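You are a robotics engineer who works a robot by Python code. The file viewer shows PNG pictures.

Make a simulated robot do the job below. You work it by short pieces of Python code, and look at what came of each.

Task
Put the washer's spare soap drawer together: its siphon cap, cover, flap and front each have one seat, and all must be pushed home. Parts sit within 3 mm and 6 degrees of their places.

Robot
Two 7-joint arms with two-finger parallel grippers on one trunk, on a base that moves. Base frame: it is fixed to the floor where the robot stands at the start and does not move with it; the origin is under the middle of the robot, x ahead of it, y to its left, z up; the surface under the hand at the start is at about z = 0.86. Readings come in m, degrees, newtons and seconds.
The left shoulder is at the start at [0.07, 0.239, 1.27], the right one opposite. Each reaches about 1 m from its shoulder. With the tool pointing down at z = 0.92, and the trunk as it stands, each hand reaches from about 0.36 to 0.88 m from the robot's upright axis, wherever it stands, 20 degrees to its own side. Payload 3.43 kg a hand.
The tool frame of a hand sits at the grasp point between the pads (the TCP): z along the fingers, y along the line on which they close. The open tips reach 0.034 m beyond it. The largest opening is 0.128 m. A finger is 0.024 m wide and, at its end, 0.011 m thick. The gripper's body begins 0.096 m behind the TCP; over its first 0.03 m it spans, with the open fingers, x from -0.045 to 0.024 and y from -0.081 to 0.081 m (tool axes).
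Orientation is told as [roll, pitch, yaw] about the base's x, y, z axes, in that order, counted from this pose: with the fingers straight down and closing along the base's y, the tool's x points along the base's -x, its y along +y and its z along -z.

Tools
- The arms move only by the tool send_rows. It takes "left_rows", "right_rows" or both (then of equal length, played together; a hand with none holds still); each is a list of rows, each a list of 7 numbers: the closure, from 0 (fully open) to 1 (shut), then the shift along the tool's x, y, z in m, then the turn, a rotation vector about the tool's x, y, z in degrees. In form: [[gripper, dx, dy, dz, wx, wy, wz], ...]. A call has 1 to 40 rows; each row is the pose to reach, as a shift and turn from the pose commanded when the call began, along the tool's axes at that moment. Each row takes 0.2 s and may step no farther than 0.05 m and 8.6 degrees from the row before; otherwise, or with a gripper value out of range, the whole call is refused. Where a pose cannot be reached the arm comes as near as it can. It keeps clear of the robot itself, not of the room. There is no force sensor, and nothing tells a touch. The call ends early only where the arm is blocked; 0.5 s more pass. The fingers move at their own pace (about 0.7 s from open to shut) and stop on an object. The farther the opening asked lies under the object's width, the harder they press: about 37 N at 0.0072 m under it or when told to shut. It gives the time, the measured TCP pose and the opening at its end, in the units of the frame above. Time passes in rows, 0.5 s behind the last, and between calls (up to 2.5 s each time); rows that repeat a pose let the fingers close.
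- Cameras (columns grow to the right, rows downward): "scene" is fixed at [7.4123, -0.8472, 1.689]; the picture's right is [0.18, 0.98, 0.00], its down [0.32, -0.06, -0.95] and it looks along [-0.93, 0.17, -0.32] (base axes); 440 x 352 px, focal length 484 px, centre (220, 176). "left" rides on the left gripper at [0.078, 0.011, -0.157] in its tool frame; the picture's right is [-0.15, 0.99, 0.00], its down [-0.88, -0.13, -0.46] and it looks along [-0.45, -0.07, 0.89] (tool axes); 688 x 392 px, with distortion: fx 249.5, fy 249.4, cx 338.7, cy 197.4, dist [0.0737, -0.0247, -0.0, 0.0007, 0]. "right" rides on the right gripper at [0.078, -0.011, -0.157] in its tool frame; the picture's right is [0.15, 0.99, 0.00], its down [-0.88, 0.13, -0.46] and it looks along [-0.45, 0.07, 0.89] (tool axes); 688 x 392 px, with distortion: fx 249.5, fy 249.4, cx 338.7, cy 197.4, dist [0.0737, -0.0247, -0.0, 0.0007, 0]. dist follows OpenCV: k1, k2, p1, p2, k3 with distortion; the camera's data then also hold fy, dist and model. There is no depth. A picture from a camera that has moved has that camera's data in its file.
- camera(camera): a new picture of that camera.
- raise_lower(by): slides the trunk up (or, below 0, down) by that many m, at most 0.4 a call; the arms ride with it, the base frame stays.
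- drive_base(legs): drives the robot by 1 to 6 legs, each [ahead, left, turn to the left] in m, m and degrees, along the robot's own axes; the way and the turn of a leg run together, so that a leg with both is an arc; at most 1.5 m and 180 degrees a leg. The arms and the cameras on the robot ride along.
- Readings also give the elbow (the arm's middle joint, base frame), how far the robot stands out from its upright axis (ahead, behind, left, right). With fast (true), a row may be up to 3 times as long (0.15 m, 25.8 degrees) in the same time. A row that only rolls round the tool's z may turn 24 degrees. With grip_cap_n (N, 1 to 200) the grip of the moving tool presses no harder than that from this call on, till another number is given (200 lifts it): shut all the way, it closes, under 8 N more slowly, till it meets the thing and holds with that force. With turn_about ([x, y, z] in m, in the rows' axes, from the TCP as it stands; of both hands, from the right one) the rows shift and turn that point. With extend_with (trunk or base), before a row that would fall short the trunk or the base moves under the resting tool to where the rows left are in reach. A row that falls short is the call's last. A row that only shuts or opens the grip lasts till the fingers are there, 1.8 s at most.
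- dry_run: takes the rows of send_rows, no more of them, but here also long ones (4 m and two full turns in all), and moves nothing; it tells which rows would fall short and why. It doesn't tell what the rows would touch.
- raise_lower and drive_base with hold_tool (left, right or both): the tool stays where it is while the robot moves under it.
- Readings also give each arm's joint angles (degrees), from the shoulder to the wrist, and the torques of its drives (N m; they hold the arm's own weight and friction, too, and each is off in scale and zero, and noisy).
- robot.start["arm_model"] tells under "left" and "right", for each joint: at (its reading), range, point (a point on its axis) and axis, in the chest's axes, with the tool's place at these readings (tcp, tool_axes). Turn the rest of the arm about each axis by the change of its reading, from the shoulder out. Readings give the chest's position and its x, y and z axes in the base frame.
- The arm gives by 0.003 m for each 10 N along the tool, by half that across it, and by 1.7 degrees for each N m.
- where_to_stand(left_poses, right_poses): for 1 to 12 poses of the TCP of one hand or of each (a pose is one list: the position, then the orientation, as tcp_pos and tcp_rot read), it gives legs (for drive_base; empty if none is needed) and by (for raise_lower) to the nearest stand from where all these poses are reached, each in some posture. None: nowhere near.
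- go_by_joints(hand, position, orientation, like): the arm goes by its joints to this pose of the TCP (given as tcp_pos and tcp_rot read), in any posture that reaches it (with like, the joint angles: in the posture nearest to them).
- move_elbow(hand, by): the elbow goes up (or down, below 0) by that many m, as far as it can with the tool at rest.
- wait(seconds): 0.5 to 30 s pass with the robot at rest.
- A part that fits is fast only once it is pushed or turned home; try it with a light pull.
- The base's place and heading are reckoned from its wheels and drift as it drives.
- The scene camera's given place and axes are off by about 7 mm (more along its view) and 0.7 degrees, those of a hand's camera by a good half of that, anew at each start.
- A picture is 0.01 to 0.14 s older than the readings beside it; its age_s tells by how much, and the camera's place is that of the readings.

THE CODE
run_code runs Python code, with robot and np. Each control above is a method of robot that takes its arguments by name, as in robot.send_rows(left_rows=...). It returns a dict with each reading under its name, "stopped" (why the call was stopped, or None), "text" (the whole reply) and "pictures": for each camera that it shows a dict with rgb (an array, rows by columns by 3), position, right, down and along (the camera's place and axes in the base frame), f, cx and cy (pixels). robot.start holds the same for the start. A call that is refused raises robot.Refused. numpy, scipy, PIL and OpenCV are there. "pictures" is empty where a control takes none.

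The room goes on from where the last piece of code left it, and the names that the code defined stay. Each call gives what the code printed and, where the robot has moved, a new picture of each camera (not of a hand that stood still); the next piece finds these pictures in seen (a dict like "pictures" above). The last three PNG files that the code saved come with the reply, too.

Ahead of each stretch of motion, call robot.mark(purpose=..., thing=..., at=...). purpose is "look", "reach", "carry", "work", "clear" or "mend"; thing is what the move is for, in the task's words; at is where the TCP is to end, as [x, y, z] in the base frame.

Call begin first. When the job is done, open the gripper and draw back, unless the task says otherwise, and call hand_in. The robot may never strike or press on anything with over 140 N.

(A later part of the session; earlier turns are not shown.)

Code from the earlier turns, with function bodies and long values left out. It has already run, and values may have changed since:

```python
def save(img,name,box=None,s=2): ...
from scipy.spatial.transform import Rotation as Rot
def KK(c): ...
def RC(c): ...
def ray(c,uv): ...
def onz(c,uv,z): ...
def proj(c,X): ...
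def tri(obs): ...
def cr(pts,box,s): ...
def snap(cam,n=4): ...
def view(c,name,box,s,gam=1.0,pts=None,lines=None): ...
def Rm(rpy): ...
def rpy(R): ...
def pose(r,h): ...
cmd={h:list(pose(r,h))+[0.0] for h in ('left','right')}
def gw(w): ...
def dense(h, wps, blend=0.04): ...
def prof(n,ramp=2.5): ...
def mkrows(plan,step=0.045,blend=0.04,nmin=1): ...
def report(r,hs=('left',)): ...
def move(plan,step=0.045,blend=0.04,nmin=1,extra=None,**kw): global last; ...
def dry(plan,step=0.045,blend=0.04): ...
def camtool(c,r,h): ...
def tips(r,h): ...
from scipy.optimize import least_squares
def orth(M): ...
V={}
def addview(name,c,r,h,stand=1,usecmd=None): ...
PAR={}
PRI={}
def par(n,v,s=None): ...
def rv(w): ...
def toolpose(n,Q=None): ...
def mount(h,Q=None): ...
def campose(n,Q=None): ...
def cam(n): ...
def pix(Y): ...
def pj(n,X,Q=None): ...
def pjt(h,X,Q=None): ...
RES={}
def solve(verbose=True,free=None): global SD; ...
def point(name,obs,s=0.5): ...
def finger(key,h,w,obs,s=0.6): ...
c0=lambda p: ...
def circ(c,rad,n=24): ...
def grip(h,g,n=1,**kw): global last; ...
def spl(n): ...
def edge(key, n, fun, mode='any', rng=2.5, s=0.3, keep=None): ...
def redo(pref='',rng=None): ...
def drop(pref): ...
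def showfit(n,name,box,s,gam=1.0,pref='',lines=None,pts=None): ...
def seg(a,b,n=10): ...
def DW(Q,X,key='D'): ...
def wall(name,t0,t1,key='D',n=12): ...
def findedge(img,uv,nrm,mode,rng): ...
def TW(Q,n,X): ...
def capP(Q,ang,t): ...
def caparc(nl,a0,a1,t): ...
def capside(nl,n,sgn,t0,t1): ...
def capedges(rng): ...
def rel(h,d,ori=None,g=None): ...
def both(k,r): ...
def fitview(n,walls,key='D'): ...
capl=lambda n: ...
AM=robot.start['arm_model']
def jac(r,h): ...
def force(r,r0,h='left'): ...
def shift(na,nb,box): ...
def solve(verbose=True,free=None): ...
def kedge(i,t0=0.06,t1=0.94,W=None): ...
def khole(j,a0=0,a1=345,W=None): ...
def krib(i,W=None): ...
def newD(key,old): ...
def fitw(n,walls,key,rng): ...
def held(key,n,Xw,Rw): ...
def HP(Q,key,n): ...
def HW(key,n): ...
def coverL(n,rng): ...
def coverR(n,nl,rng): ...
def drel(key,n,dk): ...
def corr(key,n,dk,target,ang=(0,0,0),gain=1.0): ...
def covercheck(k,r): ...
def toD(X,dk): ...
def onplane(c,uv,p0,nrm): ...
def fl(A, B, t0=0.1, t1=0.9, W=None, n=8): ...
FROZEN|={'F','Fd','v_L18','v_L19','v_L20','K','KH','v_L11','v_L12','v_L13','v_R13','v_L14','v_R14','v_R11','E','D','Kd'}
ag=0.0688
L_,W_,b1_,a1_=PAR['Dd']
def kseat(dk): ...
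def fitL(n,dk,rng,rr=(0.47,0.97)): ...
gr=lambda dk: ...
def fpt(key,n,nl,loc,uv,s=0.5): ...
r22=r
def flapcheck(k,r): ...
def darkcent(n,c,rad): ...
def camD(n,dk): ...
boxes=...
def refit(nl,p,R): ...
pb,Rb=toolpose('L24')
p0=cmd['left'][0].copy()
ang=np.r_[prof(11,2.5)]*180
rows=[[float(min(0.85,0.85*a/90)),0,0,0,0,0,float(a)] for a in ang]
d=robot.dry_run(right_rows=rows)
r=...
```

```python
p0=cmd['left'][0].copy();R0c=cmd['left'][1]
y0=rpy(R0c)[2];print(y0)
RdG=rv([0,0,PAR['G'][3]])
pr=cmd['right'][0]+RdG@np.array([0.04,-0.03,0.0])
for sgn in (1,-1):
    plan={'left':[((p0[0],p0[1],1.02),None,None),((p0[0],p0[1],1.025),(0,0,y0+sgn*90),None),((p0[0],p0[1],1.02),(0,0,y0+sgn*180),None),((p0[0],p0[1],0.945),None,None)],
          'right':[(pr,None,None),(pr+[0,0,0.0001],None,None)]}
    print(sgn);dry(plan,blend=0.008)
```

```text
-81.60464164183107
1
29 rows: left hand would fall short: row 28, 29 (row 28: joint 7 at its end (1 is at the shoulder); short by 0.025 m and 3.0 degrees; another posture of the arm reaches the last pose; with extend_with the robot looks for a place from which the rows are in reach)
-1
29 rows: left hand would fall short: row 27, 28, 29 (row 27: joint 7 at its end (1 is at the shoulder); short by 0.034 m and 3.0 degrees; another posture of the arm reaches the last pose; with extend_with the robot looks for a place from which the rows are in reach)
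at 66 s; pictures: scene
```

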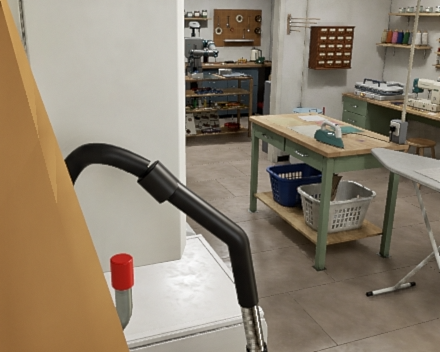

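```python
def fk(q,h,r):
    m=AM[h];dq=np.radians(np.array(q)-np.array(m['at']));Rr=np.eye(3);t=np.zeros(3);el=None
    for i,(a,p,d) in enumerate(zip(np.array(m['axis']),np.array(m['point']),dq)):
        if i==3: el=Rr@p+t
        Ri=rv(a/np.linalg.norm(a)*d);t=t+Rr@(p-Ri@p);Rr=Rr@Ri
    Cx=np.array(r['chest axes']).T;c=np.array(r['chest position'])
    return Cx@(Rr@np.array(m['tcp'])+t)+c,Cx@Rr@np.array(m['tool_axes']).T,Cx@el+c
q0=np.array(r['left_joint angles']);pp,RR,el=fk(q0,'left',r);print(pp,rpy(orth(RR)),el)
for dz in (-0.15,-0.1,-0.05,0,0.05,0.1,0.15,0.2,0.25):
    def F_(q):
        p,R,e=fk(q,'left',r);return np.r_[(p-pp)*100,Rot.from_matrix(R@RR.T).as_rotvec()*10,(e[2]-el[2]-dz)*100]
    s=least_squares(F_,q0);print(dz,np.round(s.x,1),round(s.cost,4))
```

```text
[ 0.6795 -0.0202  0.954 ] [  0.2544   0.0775 -81.4754] [0.6186 0.3118 1.1738]
-0.15 [  52.2    4.   -43.7   91.2   43.5 -123.5  -13.8] 0.0
-0.1 [  60.6   10.8  -58.    91.2   58.6 -113.1   -4.3] 0.0
-0.05 [  68.5   14.5  -70.4   91.2   68.6 -103.4    0.8] 0.0
0 [ 76.4  16.4 -82.1  91.2  76.7 -94.1   3.7] 0.0
0.05 [ 84.2  16.7 -93.5  91.2  84.  -84.9   5.3] 0.0
0.1 [  91.9   15.5 -104.9   91.2   91.3  -75.5    5.7] 0.0
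0.15 [  99.5   12.7 -116.4   91.2   99.3  -65.8    4.7] 0.0
0.2 [ 107.     8.  -128.6   91.2  109.4  -55.1    1.6] 0.0
0.25 [ 114.7    0.1 -142.8   91.2  125.8  -42.9   -6.9] 0.0
at 66 s; pictures: none, as the robot has not moved
```

```python
p0=cmd['left'][0].copy()+RdG@np.array([0.0001,0.0005,0])
robot.mark(purpose="mend",thing="flap",at=[p0[0],p0[1],0.996])
r=move({'left':[((p0[0],p0[1],0.996),None,None)]},step=0.012);print('force',force(r,r22))
addview('L33',snap('left'),r,'left',usecmd=cmd['left']);FROZEN.add('v_L33');refit('L33',*toolpose('L33'))
x,a,_=drel('FH','L33','G');dd=np.clip(np.array([ag-x[0],b1_/2-x[1],0]),-0.001,0.001);p0=p0+RdG@dd
robot.mark(purpose="work",thing="flap",at=[p0[0],p0[1],0.9494])
r=move({'left':[((p0[0],p0[1],0.995),None,None),((p0[0],p0[1],0.9494-0.013),None,None)]},step=0.008,blend=0.001);print('force',force(r,r22))
addview('L34',snap('left'),r,'left');FROZEN.add('v_L34');refit('L34',pb,Rb)
```

```text
t 67.8 stopped None
left [ 0.6835 -0.0156  0.996 ] [0.2, 0.1, -81.5] w 0.0106 | err mm [-0.7  0.7  0. ] deg [ 0.11 -0.14  0.1 ]
   q [80.0, 16.7, -80.6, 92.5, 80.3, -96.8, 4.7] tau [25.33, -2.28, 6.72, 2.32, 0.28, -0.46, 0.0] elbow [0.6245, 0.3175, 1.2018]
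force [ 0.3979 -0.7394 -1.0946]
L33 [68.7524 34.4077 44.6445] [-0.0006 -0.2464 -0.0682]
t 70.0 stopped None
left [ 0.684  -0.0156  0.9511] [0.2, 0.1, -81.5] w 0.0106 | err mm [-0.3  1.1 14.7] deg [ 0.11 -0.14  0.1 ]
   q [76.2, 16.4, -82.4, 90.5, 76.4, -93.7, 3.1] tau [12.64, -2.41, 0.87, 1.11, -0.06, 0.92, -0.02] elbow [0.6164, 0.3146, 1.1763]
force [-1.5134  4.7775 21.7841]
L34 [69.2404 34.1037 -2.1066] [-0.0132 -0.3669 -0.1218]
at 70 s; pictures: scene
```

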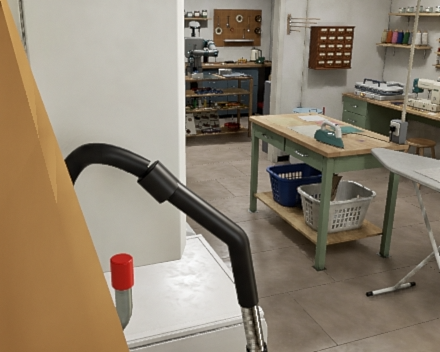

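```python
cs={n:cam(n) for n in ('L0','L1','L2','L3','R0','L18')}
view(cs['L3'],'a.png',(40,0,260,60),6.5,gam=1.3)
view(cs['L18'],'b.png',(115,220,225,295),11)
view(cam('L20'),'c.png',(95,235,205,310),11)
print(onz(cs['L2'],[(107.5,6),(130,44)],0.9385))
print('hook',onz(cs['L2'],[(168.5,38),(174.7,49.7),(280,7.5),(286,5.5)],0.923))
print('hook low',tri([(cs['L2'],(193,52)),(cs['L3'],(142,43))]))
```

```text
[[0.5215 0.3988 0.9385]
 [0.542  0.4048 0.9385]]
hook [[0.5371 0.4229 0.923 ]
 [0.5442 0.425  0.923 ]
 [0.5189 0.5056 0.923 ]
 [0.5178 0.5099 0.923 ]]
hook low (array([0.5443, 0.4246, 0.8959]), [array([0. , 0.1]), array([-0. , -0.1])])
at 70 s; pictures: a.png, b.png, c.png
```

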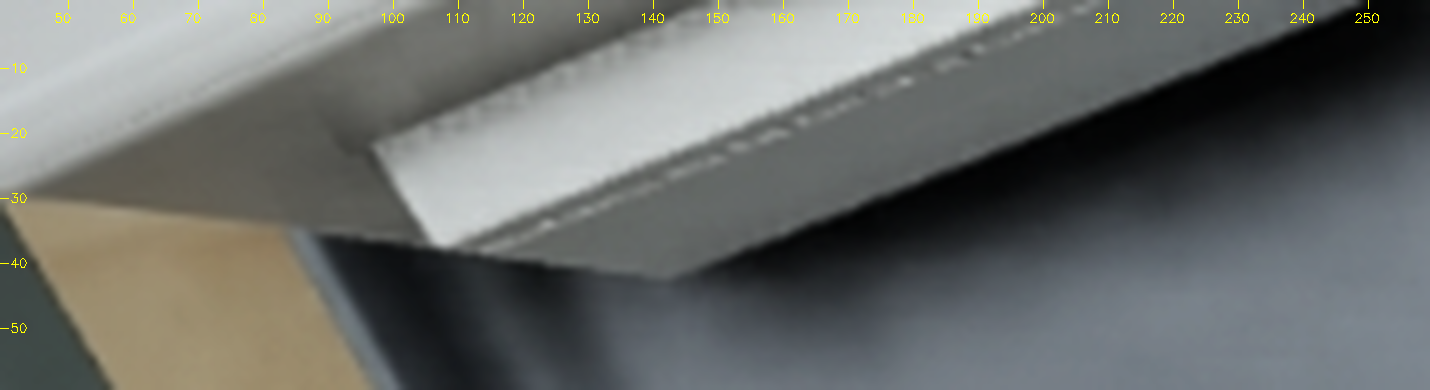

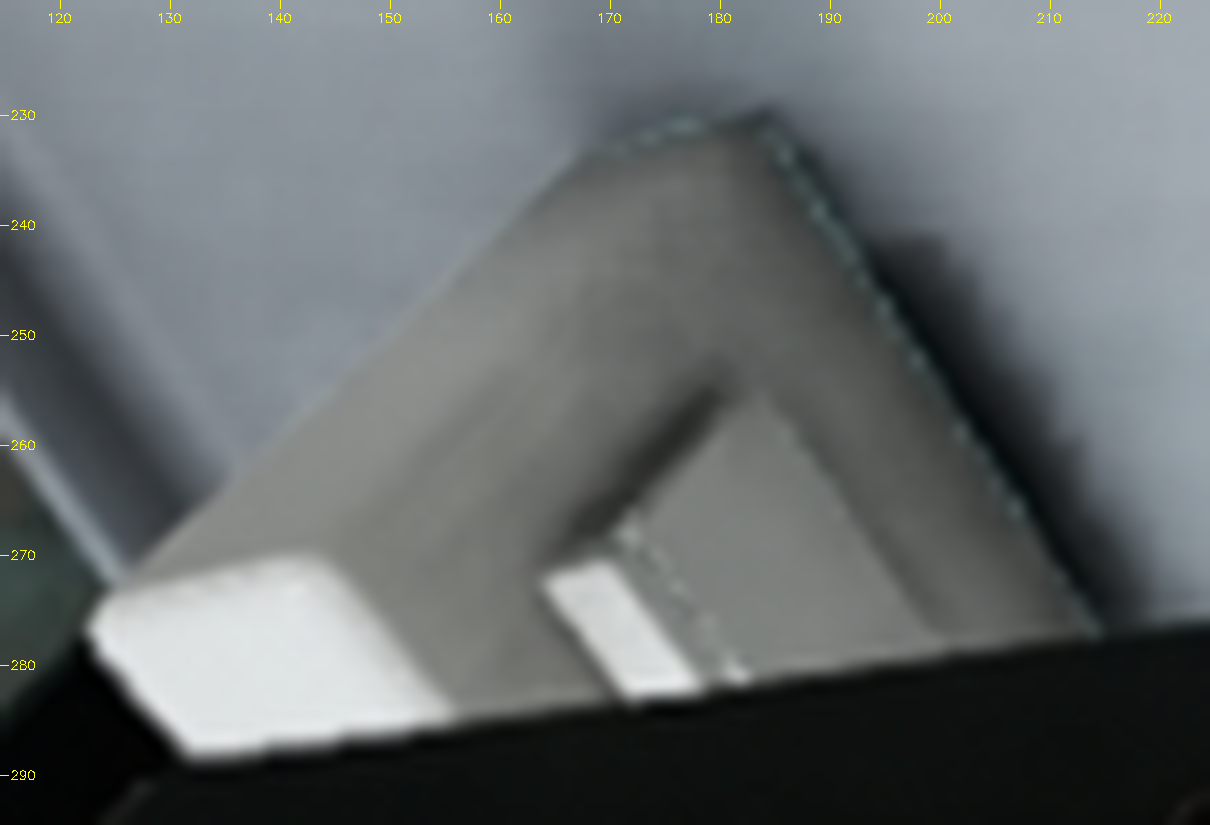

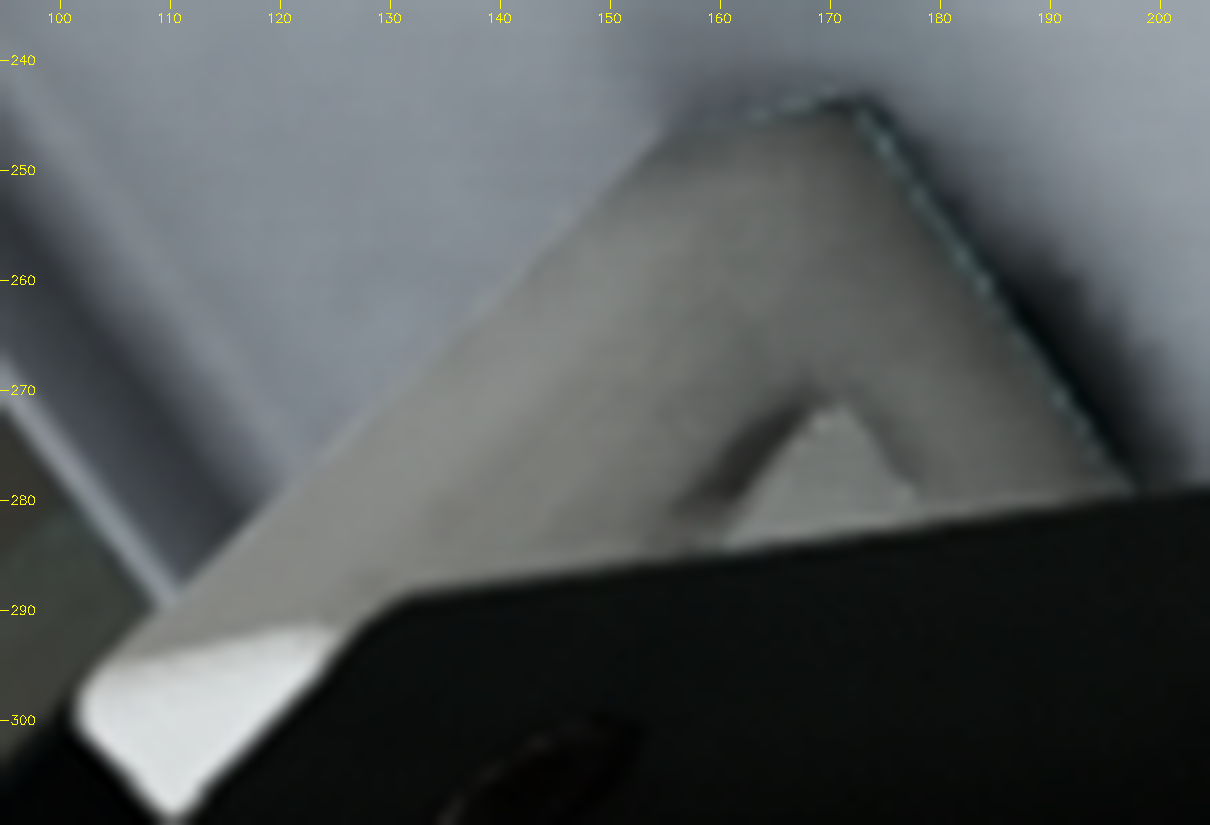

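```python
par('P',[0.5034,0.4922,0.9385,np.radians(197.4),0,0]);PRI['P']=(PAR['P'].copy(),np.array([1,1,1,1,0.002,0.002]))
# half thickness, half length, height, hook reach, hook top, hook foot, hook ends y1..y4
par('Pd',[0.011,0.095,0.073,0.0075,0.0155,0.0425,-0.075,-0.0135,-0.0075,0.075],[0.002,0.003,0.002,0.002,0.003,0.003,0.004,0.004,0.004,0.004])
def ppt(Q,q):
    t,l,H,d,h1,h2,y1,y2,y3,y4=Q['Pd']
    X={'f':t,'b':-t,'h':-t-d}[q[0]];Y={'-':-l,'+':l,'1':y1,'2':y2,'3':y3,'4':y4}[q[1]];Z={'t':0,'b':-H,'u':-h1,'l':-h2}[q[2]]
    return np.array([X,Y,Z])
def pl(A,B,t0=0.08,t1=0.92,W=None,n=10):
    def f(Q):
        a,b=ppt(Q,A),ppt(Q,B);X=seg(a+t0*(b-a),a+t1*(b-a),n);return DW(Q,X,'P') if W is None else W(Q,X)
    return f
PE=[('f-t','f+t'),('b-t','b+t'),('f-t','b-t'),('f+t','b+t'),('f-b','f+b'),('b-b','b+b'),('f-b','b-b'),('f+b','b+b')]+[(a+s+'t',a+s+'b') for a in 'fb' for s in '+-']
for i,j in ('12','34'):
    PE+=[('h'+i+'u','h'+j+'u'),('h'+i+'l','h'+j+'l'),('b'+i+'u','b'+j+'u')]+[(x+k+'u',y+k+z) for k in (i,j) for x,y,z in (('b','h','u'),('h','h','l'))]
PLN=lambda W=None:[pl(a,b,0,1,W)(PAR) for a,b in PE]
def ppoint(n,q,uv,s=0.5,W=None,key='Pp'):
    RES[key+q+'@'+n]=lambda Q:(pj(n,DW(Q,[ppt(Q,q)],'P') if W is None else W(Q,[ppt(Q,q)]),Q)[0]-uv)/s
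ppoint('L1','h4u',(307,176.5));ppoint('L1','h3u',(352.3,142.5));ppoint('L1','h2u',(355.3,140));ppoint('L1','h1u',(394,110.5))
ppoint('L2','h4u',(174.7,49.7));ppoint('L2','b4u',(168.5,38));ppoint('L2','h3u',(280,7.5));ppoint('L2','h2u',(286.3,5.7));ppoint('L2','h4l',(193,52));ppoint('L2','h3l',(286.7,15));ppoint('L2','h2l',(292,13.3))
ppoint('L3','h4u',(107.3,37.7));ppoint('L3','b4u',(97,22));ppoint('L3','h4l',(142.5,42.7))
ppoint('L18','b1u',(163.7,272.3),0.8);ppoint('L18','h1u',(170.3,270.3),0.8);ppoint('L18','h1l',(183.5,255.3),0.8)
for rng in (3,1.5):
    solve(False,['P','Pd'])
    edge('Pa','L1',pl('f-t','f+t'),'any',rng);edge('Pb','L1',pl('f-t','b-t',0.25,0.75),'any',rng);edge('Pc','L1',pl('f+t','b+t',0.25,0.75),'any',rng)
    edge('Pd_','L1',pl('b-t','b+t',0.02,0.08),'any',rng);edge('Pe','L1',pl('b-t','b+t',0.93,0.98),'any',rng)
    edge('Pc','L2',pl('f+t','b+t',0.2,0.8),'any',rng);edge('Pf','L2',pl('b-t','b+t',0.62,0.96),'any',rng)
    edge('Pa','L0',pl('f-t','f+t'),'any',rng);edge('Pf','L0',pl('b-t','b+t',0.05,0.8),'any',rng)
    edge('Pg','L18',pl('f-t','f-b',0.15,0.85),'any',rng);edge('Pb','L18',pl('f-t','b-t',0.25,0.75),'any',rng)
solve(False,['P','Pd'])
print(PAR['P'],np.degrees(PAR['P'][3]),PAR['Pd'],SD['Pd'],{k_:round(float(np.sqrt(np.mean(np.ravel(f(PAR))**2))),2) for k_,f in RES.items() if k_.startswith('P')})
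view(cam('L1'),'a.png',(270,70,420,195),7,lines=PLN());view(cam('L2'),'b.png',(100,0,330,70),6,lines=PLN());view(cam('L18'),'c.png',(115,220,225,295),10,lines=PLN())
```

```text
[ 0.5037  0.4916  0.9382  3.4407 -0.0017 -0.0046] 197.1368357477033 [ 0.0117  0.0947  0.073   0.0072  0.016   0.0422 -0.0762 -0.0133 -0.0087
  0.0755] [0.0001 0.0001 0.002  0.0001 0.0004 0.0006 0.0005 0.0003 0.0003 0.0003] {'Pph4u@L1': 0.53, 'Pph3u@L1': 0.54, 'Pph2u@L1': 0.28, 'Pph1u@L1': 0.47, 'Pph4u@L2': 0.6, 'Ppb4u@L2': 0.62, 'Pph3u@L2': 1.07, 'Pph2u@L2': 0.17, 'Pph4l@L2': 0.44, 'Pph3l@L2': 0.53, 'Pph2l@L2': 0.36, 'Pph4u@L3': 0.64, 'Ppb4u@L3': 0.95, 'Pph4l@L3': 0.75, 'Ppb1u@L18': 1.07, 'Pph1u@L18': 0.36, 'Pph1l@L18': 1.25, 'Pa@L1': 0.36, 'Pb@L1': 0.82, 'Pc@L1': 0.36, 'Pd_@L1': 0.23, 'Pe@L1': 0.39, 'Pc@L2': 0.2, 'Pf@L2': 0.37, 'Pa@L0': 0.75, 'Pf@L0': 0.33, 'Pg@L18': 1.93, 'Pb@L18': 0.32}
at 70 s; pictures: a.png, b.png, c.png
```

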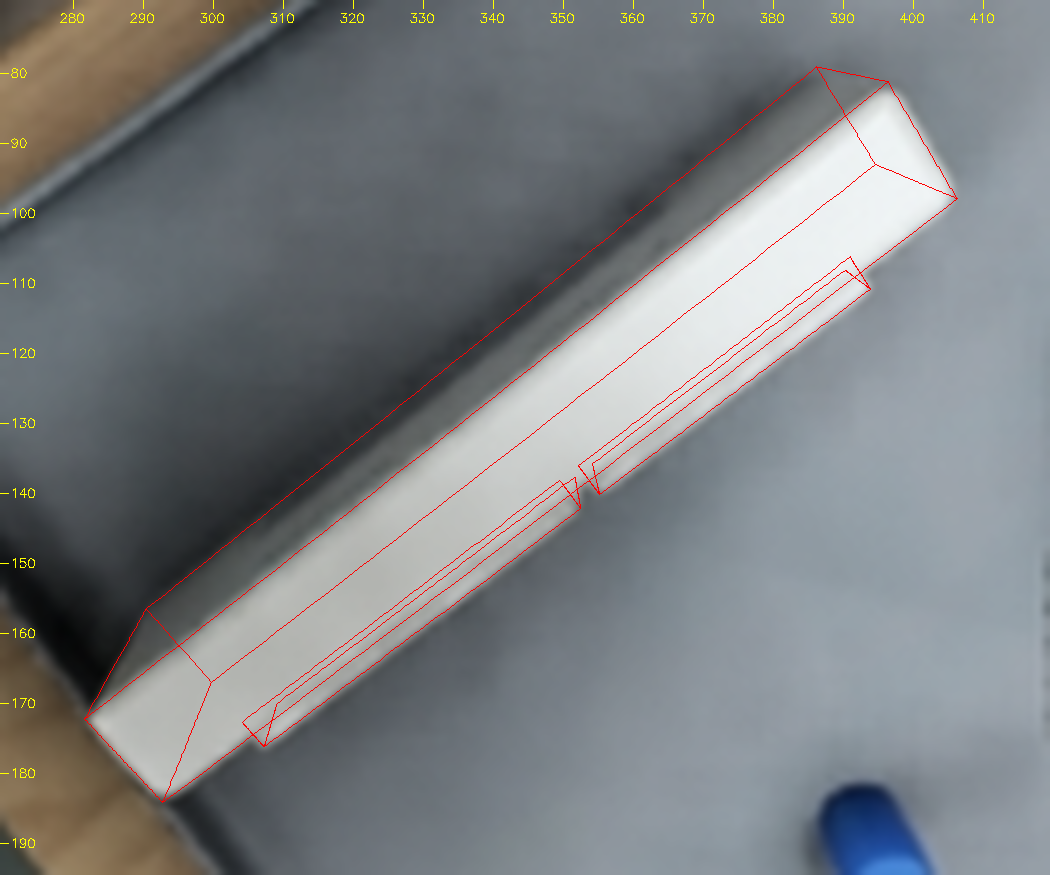

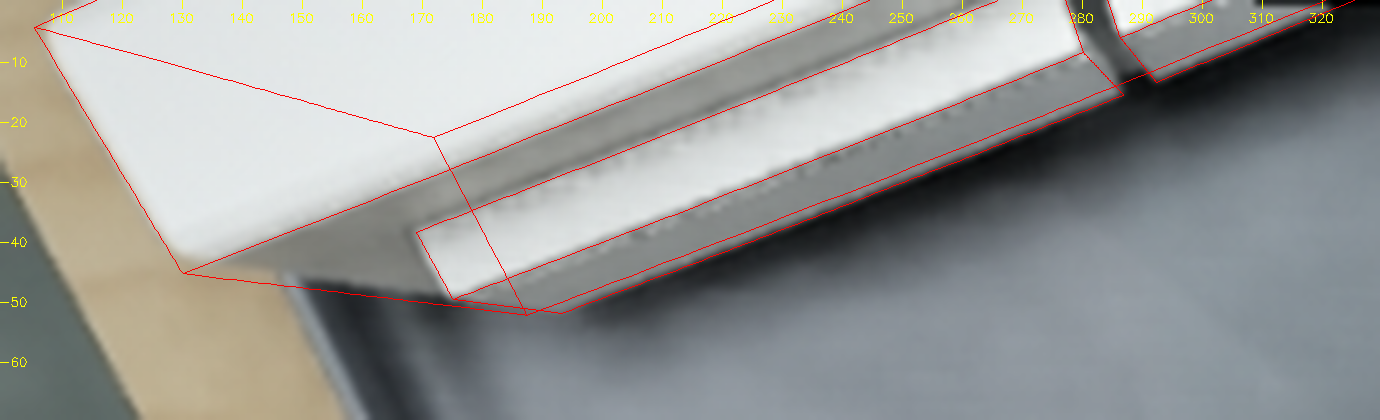

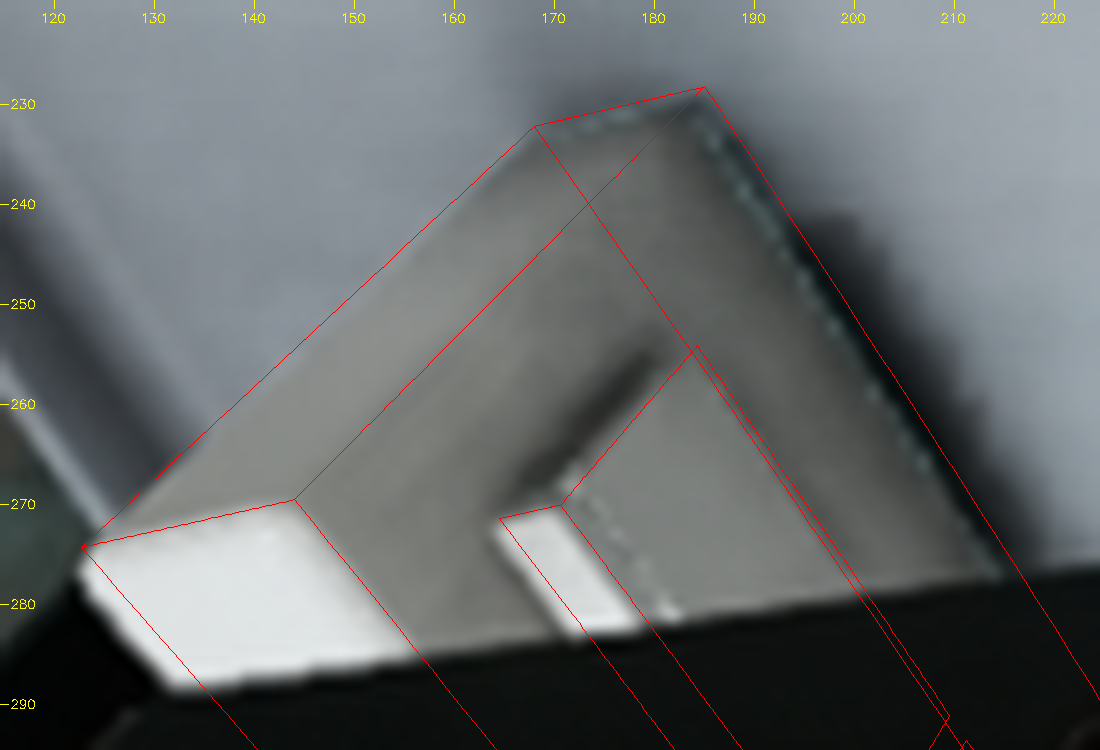

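```python
drop('P')
for k in [k for k in RES if k.startswith('Pp')]: RES.pop(k)
FROZEN|={'P','Pd','FH','v_L21','v_R21','v_L22','v_R22','v_R18','G'}
p0=cmd['left'][0].copy()
robot.mark(purpose="clear",thing="flap",at=[p0[0],p0[1],0.9485])
r=move({'left':[((p0[0],p0[1],0.9485),None,None)]},step=0.006,extra=[gw(0.04)])
addview('L35',snap('left'),r,'left');FROZEN.add('v_L35')
print({k:tuple(float(x) for x in shift('L34','L35',bx)[0]) for k,bx in boxes.items()})
view(V['L35']['c'],'a.png',(285,105,395,225),8)
Pp=PAR['P'];yp=np.degrees(Pp[3])-90
pr=cmd['right'][0]+RdG@np.array([0.04,-0.02,0.0])
plan={'left':[((p0[0],p0[1],1.02),None,None),((0.62,0.22,1.03),(0,0,5),None),((Pp[0]+0.01,Pp[1]-0.03,1.02),(0,0,yp-6),gw(0.05)),((Pp[0],Pp[1],0.99),(0,0,yp),None)],
      'right':[(pr,None,None)]}
d=dry(plan)
```

```text
t 71.3 stopped None
left [ 0.6839 -0.0169  0.9478] [0.1, 0.1, -81.5] w 0.0395 | err mm [-0.4 -0.2 -0.7] deg [ 0.1  -0.04  0.1 ]
   q [76.1, 16.6, -82.4, 91.4, 76.3, -93.8, 3.7] tau [24.95, -1.81, 6.6, 2.59, 0.36, -0.4, 0.08] elbow [0.6148, 0.3198, 1.1724]
Traceback (most recent call last):
  File "code52", line 9, in <module>
    print({k:tuple(float(x) for x in shift('L34','L35',bx)[0]) for k,bx in boxes.items()})
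                                     ~~~~~~~~~~~~~~~~~~~~~^^^
TypeError: 'NoneType' object is not subscriptable
at 71 s; pictures: scene, left
```

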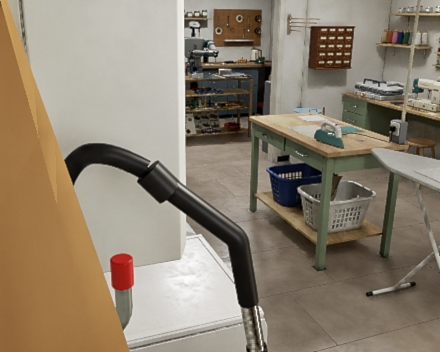

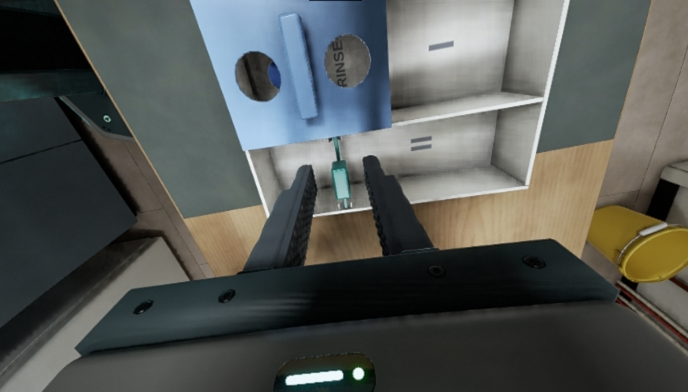

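```python
print({k:shift('L34','L35',bx) for k,bx in boxes.items()})
view(V['L35']['c'],'a.png',(295,115,395,235),8)
addview('R35',snap('right'),r,'right',usecmd=cmd['right']);FROZEN|={'v_R35','v_R32'}
view(V['R35']['c'],'b.png',(150,145,250,225),10,gam=0.8)
Pp=PAR['P'];yp=np.degrees(Pp[3])-90
pr=cmd['right'][0]+RdG@np.array([0.04,-0.02,0.0])
plan={'left':[((p0[0],p0[1],1.02),None,None),((0.62,0.22,1.03),(0,0,5),None),((Pp[0]+0.01,Pp[1]-0.03,1.02),(0,0,yp-6),gw(0.05)),((Pp[0],Pp[1],0.99),(0,0,yp),None)],
      'right':[(pr,None,None)]}
d=dry(plan)
```

```text
{'nearR': None, 'farR': (array([3.37, 1.05]), 0.994), 'farDiv': (array([3.99, 0.23]), 0.997), 'coverhole': (array([0.9 , 0.08]), 0.997), 'covercorner': (array([ 9.6 , -1.26]), 0.709), 'flap': (array([1.42, 1.05]), 0.896)}
29 rows: left hand would fall short: row 27, 28, 29 (row 27: joint 7 at its end (1 is at the shoulder); short by 0.002 m and 29.0 degrees; another posture of the arm reaches the last pose; with extend_with the robot looks for a place from which the rows are in reach)
at 71 s; pictures: scene, a.png, b.png
```

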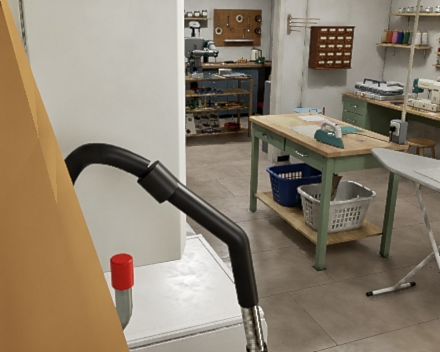

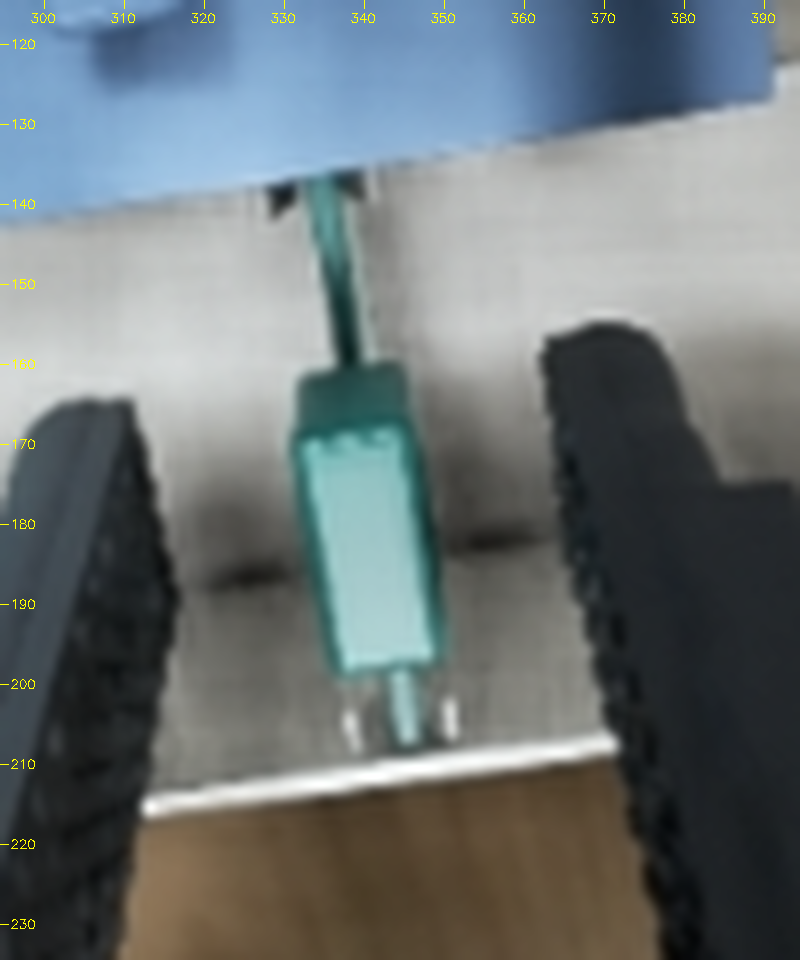

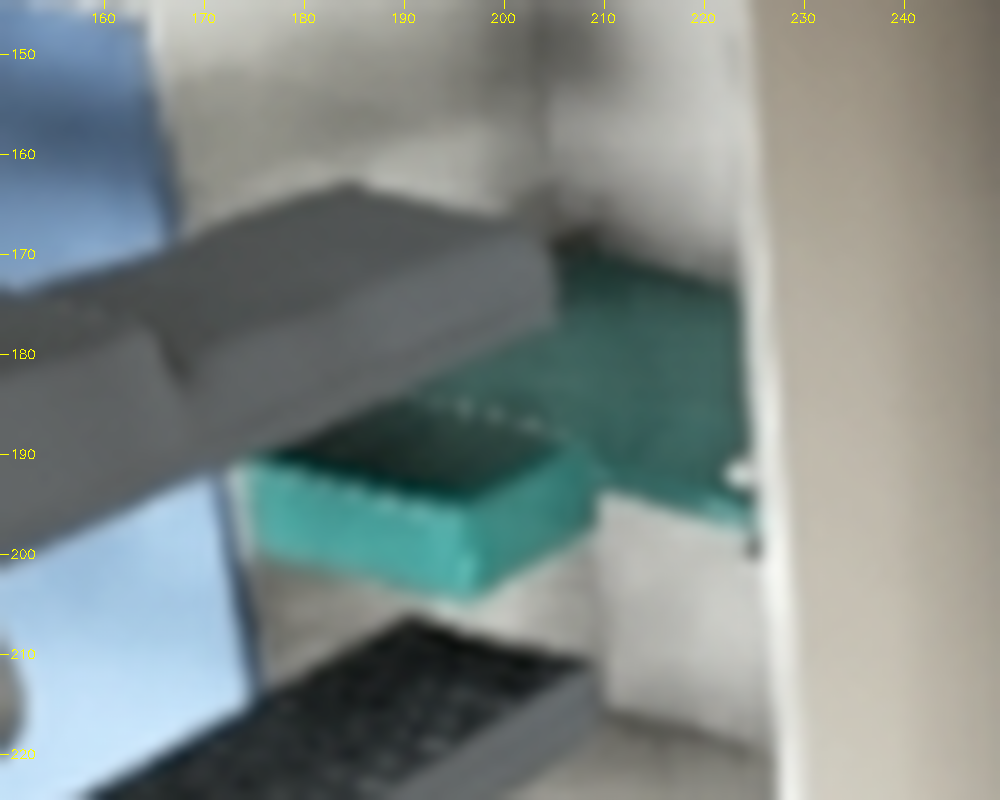

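```python
def family(pos,yaw,qi,zs=(1.1,1.15,1.2,1.25,1.3,1.35,1.4)):
    RR=Rm((0,0,yaw))
    for z in zs:
        def F_(q):
            p,R,e=fk(q,'left',r);return np.r_[(p-pos)*100,Rot.from_matrix(R@RR.T).as_rotvec()*10,(e[2]-z)*100]
        s=least_squares(F_,qi);print('  ',z,np.round(s.x,1),round(s.cost,4),np.round(fk(s.x,'left',r)[2],3))
print('pick');family(np.array([Pp[0],Pp[1],0.958]),yp,np.array([29,95,-30,130,90,-80,150.]))
Sf=DW(PAR,[(0.2172+0.0015+0.0005+0.0117,0.0788,0.02)],'G')[0];print(Sf)
print('seat');family(np.r_[Sf[:2],0.955],-81.6,np.array([80,20,-80,60,80,-90,-20.]))
for mid,ymid in (((0.62,0.22,1.03),-20),((0.60,0.30,1.03),0),((0.60,0.45,1.03),10)):
    plan={'left':[((p0[0],p0[1],1.02),None,None),(mid,(0,0,ymid),None),((Pp[0],Pp[1],1.02),(0,0,yp-25),gw(0.05)),((Pp[0],Pp[1],0.99),(0,0,yp),None),((Pp[0],Pp[1],0.958),(0,0,yp),None)],'right':[(pr,None,None)]}
    d=dry(plan)
```

```text
pick
   1.1 [ -19.4   64.7   23.3  135.    74.1 -107.7  152.1] 0.0 [0.253 0.698 1.1  ]
   1.15 [-27.8  71.6  25.6 135.   76.1 -98.8 154.5] 0.0 [0.254 0.716 1.15 ]
   1.2 [ 138.5  102.  -146.5  135.    77.6  -90.2  156.6] 0.0 [0.26  0.727 1.2  ]
   1.25 [ 105.7   96.9 -119.4  135.    78.9  -81.5  158.4] 0.0 [0.271 0.73  1.25 ]
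   1.3 [ 40.7  96.9 -60.1 135.   79.9 -72.6 160.1] 0.0 [0.285 0.727 1.3  ]
   1.35 [  7.  102.5 -32.5 135.   80.8 -63.3 161.8] 0.0 [0.305 0.716 1.35 ]
   1.4 [ -7.4 110.  -24.7 135.   81.4 -53.1 163.6] 0.0 [0.33  0.696 1.4  ]
[0.8369 0.05   0.9353]
seat
   1.1 [  63.4    8.3  -42.4   62.2   43.7 -109.6  -36.1] 0.0 [0.593 0.266 1.1  ]
   1.15 [ 71.5  14.3 -63.7  62.2  63.9 -99.4 -28.4] 0.0 [0.613 0.3   1.15 ]
   1.2 [ 79.8  16.8 -82.2  62.2  79.1 -89.5 -25. ] 0.0 [0.625 0.313 1.2  ]
   1.25 [  88.    16.6 -100.    62.2   93.3  -79.6  -24.4] 0.0 [0.63  0.311 1.25 ]
   1.3 [  96.2   13.8 -118.5   62.2  108.9  -69.3  -26.5] 0.0 [0.629 0.294 1.3  ]
   1.35 [ 104.1    7.5 -139.7   62.2  130.2  -58.3  -33.4] 0.0 [0.62  0.255 1.35 ]
   1.4 [ 112.1   -9.4 -176.1   64.9  180.   -45.1  -59.6] 0.0633 [0.581 0.153 1.399]
30 rows: left hand would fall short: row 27, 28, 29, 30 (row 27: joint 7 at its end (1 is at the shoulder); short by 0.001 m and 36.0 degrees; another posture of the arm reaches the last pose; with extend_with the robot looks for a place from which the rows are in reach)
30 rows: left hand would fall short: row 27, 28, 29, 30 (row 27: joint 7 at its end (1 is at the shoulder); short by 0.001 m and 36.0 degrees; another posture of the arm reaches the last pose; with extend_with the robot looks for a place from which the rows are in reach)
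30 rows: left hand would fall short: row 27, 28, 29, 30 (row 27: joint 7 at its end (1 is at the shoulder); short by 0.001 m and 36.0 degrees; another posture of the arm reaches the last pose; with extend_with the robot looks for a place from which the rows are in reach)
at 71 s; pictures: scene
```

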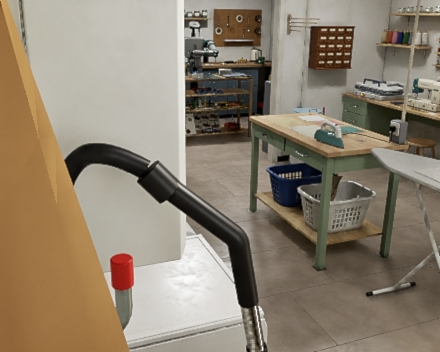

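```python
_mk=mkrows
def mkrows(plan,step=0.045,blend=0.04,nmin=1):
    out,end=_mk(plan,step,blend,nmin)
    for rows in out.values():
        prev=np.zeros(3)
        for q in rows:
            w=np.array(q[4:]);n=np.linalg.norm(w)
            if n>90:
                alt=w*(1-360/n)
                if np.linalg.norm(alt-prev)<np.linalg.norm(w-prev): w=alt
            q[4:]=[float(x) for x in w];prev=w
    return out,end
plan={'left':[((p0[0],p0[1],1.02),None,None),((0.60,0.22,1.03),(0,0,5),None),((Pp[0]+0.004,Pp[1]-0.01,1.025),(0,0,yp-8),gw(0.05)),((Pp[0],Pp[1],0.988),(0,0,yp),None)],
      'right':[(pr,None,None)]}
d=dry(plan)
if 'every row is in reach' in d['text']:
    robot.mark(purpose="reach",thing="front",at=[Pp[0],Pp[1],0.988])
    r=move(plan)
    both('36',r)
    view(cam('L36'),'a.png',(250,20,430,270),4,lines=PLN())
    view(cam('R36'),'b.png',(20,0,320,280),4,lines=[wall(w,0,1,'G')(PAR) for w in ('near','far','right','left','div','cross')])
```

```text
29 rows: every row is in reach
t 78.6 stopped None
left [0.5027 0.4907 0.9896] [0.1, -0.1, 107.2] w 0.0498 | err mm [-1.  -0.9  1.6] deg [0.07 0.13 0.06]
   q [66.6, 96.8, -77.2, 137.1, 84.0, -80.9, 160.1] tau [5.49, 5.52, 5.09, 1.6, 0.32, -0.26, -0.01] elbow [0.2729, 0.7371, 1.2816]
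right [ 0.8123 -0.1832  0.9689] [-15.0, -0.2, -171.9] w 0.0193 | err mm [-0.2  0.7 -1.1] deg [-0.03  0.2   0.1 ]
   q [82.5, 16.4, -84.2, 48.7, -83.2, 84.9, 11.2] tau [28.79, 3.93, 5.94, -0.33, 0.34, 0.29, 0.17] elbow [0.4899, -0.3328, 1.2163]
at 79 s; pictures: scene, right, left, a.png, b.png
```

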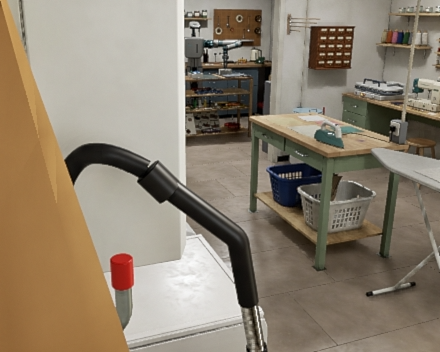

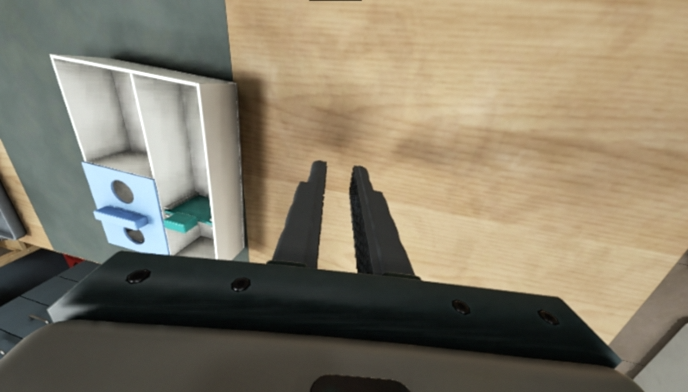

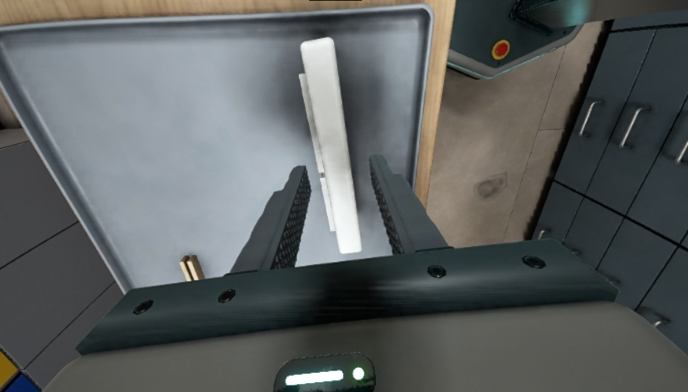

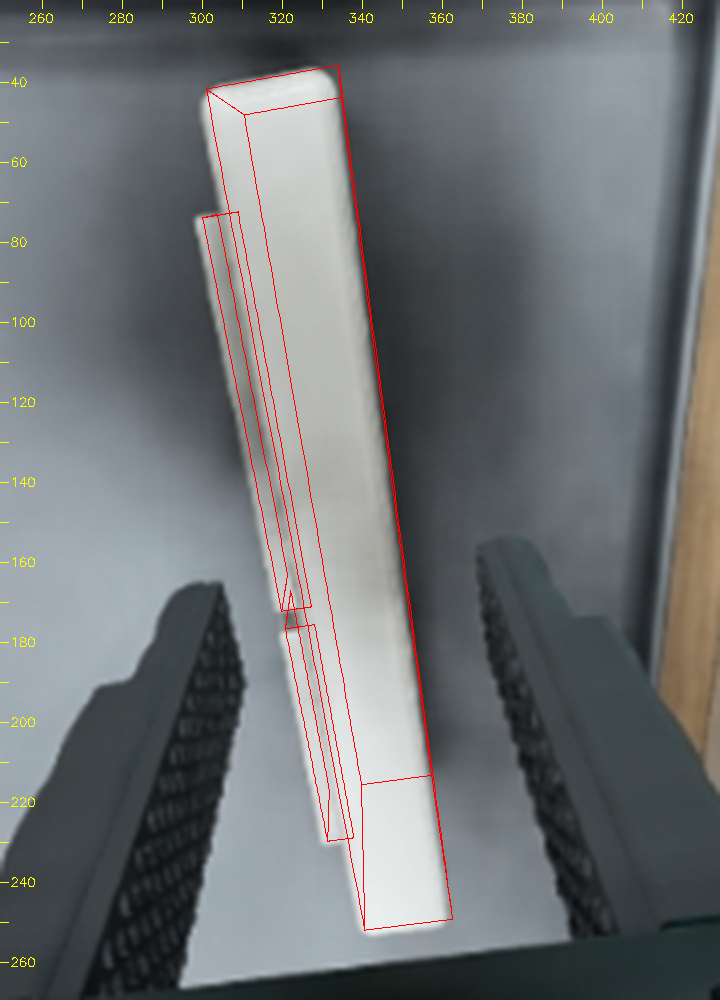

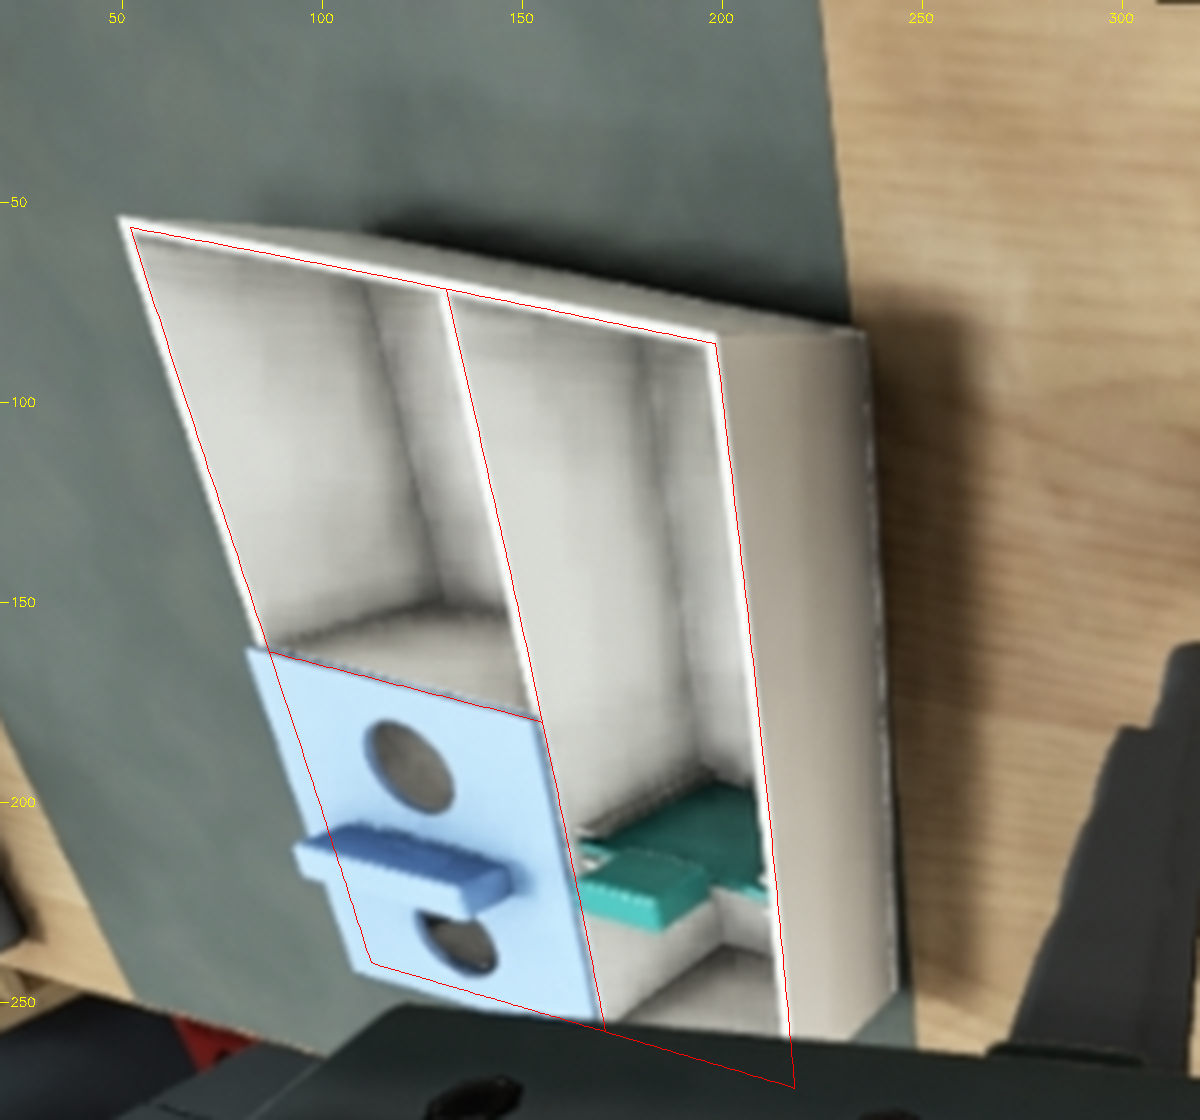

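```python
def frontL(n,W,rng,held_=False):
    k='PH' if W else 'P'
    t1=0.9 if not held_ else 0.9
    edge(k+'f',n,pl('f+t','f-t',0.05,0.42 if held_ else 0.95,W),'any',rng)
    edge(k+'b1',n,pl('b+t','b-t',0.03,0.09,W),'any',rng)
    edge(k+'e1',n,pl('b+t','f+t',0.25,0.75,W),'any',rng)
    edge(k+'h1',n,pl('h4u','h3u',0.05,0.7 if held_ else 0.95,W),'any',rng)
    edge(k+'he',n,pl('h4u','b4u',0.15,0.5,W,4),'any',rng)
    if not held_:
        edge(k+'b2',n,pl('b+t','b-t',0.89,0.97,W),'any',rng);edge(k+'e2',n,pl('b-t','f-t',0.25,0.75,W),'any',rng)
        edge(k+'h2',n,pl('h2u','h1u',0.1,0.95,W),'any',rng);edge(k+'he2',n,pl('h1u','b1u',0.15,0.5,W,4),'any',rng)
PRI['P']=(PAR['P'].copy(),np.array([0.003,0.003,0.0007,0.02,0.001,0.001]));PRI['P'][0][4:]=0
PRI['Pd']=(PAR['Pd'].copy(),np.array([0.0004,0.0005,0.001,0.0004,0.0005,0.001,0.0005,0.0003,0.0003,0.0005]))
for rng in (3,1.5):
    frontL('L36',None,rng);solve(False,['P','Pd'])
Pp=PAR['P'];p,R=toolpose('L36');print(Pp,np.degrees(Pp[3])-90,PAR['Pd'],p,rpy(R))
showfit('L36','a.png',(270,20,400,270),5,pref='P');drop('P')
zt=Pp[2]-PAR['Pd'][4]+0.002+0.034
d=np.r_[Pp[:2],zt]-p;print(d)
robot.mark(purpose="reach",thing="front",at=[Pp[0],Pp[1],zt])
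r=move({'left':[rel('left',d,(0,0,np.degrees(Pp[3])-90),gw(0.045))]},step=0.014)
r=grip('left',1.0)
addview('L37',snap('left'),r,'left',usecmd=cmd['left'])
view(cam('L37'),'b.png',(270,10,400,280),5,lines=PLN())
```

```text
[0.5047 0.4924 0.9393 3.4411 0.0001 0.    ] 107.15902874567527 [ 0.0118  0.0951  0.073   0.0073  0.016   0.0422 -0.0761 -0.0133 -0.0087
  0.0763] [0.5031 0.4914 0.9889] [  0.0544  -0.0414 107.1792]
[ 0.0016  0.0009 -0.0296]
t 79.9 stopped None
left [0.5038 0.4923 0.9575] [0.2, -0.1, 107.2] w 0.0456 | err mm [-1.5 -0.3 -0.9] deg [0.04 0.22 0.04]
   q [63.6, 95.9, -80.0, 135.8, 80.0, -76.8, 160.3] tau [5.55, 5.85, 4.78, 1.58, 0.2, -0.22, 0.12] elbow [0.2792, 0.7379, 1.2787]
t 80.4 stopped None
left [0.5038 0.4922 0.9573] [0.2, -0.1, 107.2] w 0.0233 | err mm [-1.5 -0.4 -1.1] deg [0.04 0.22 0.04]
   q [63.5, 95.9, -80.0, 135.8, 80.0, -76.8, 160.3] tau [5.48, 6.21, 5.3, 1.97, 0.31, -0.18, -0.02] elbow [0.2792, 0.7379, 1.2787]
at 80 s; pictures: scene, left, a.png, b.png
```

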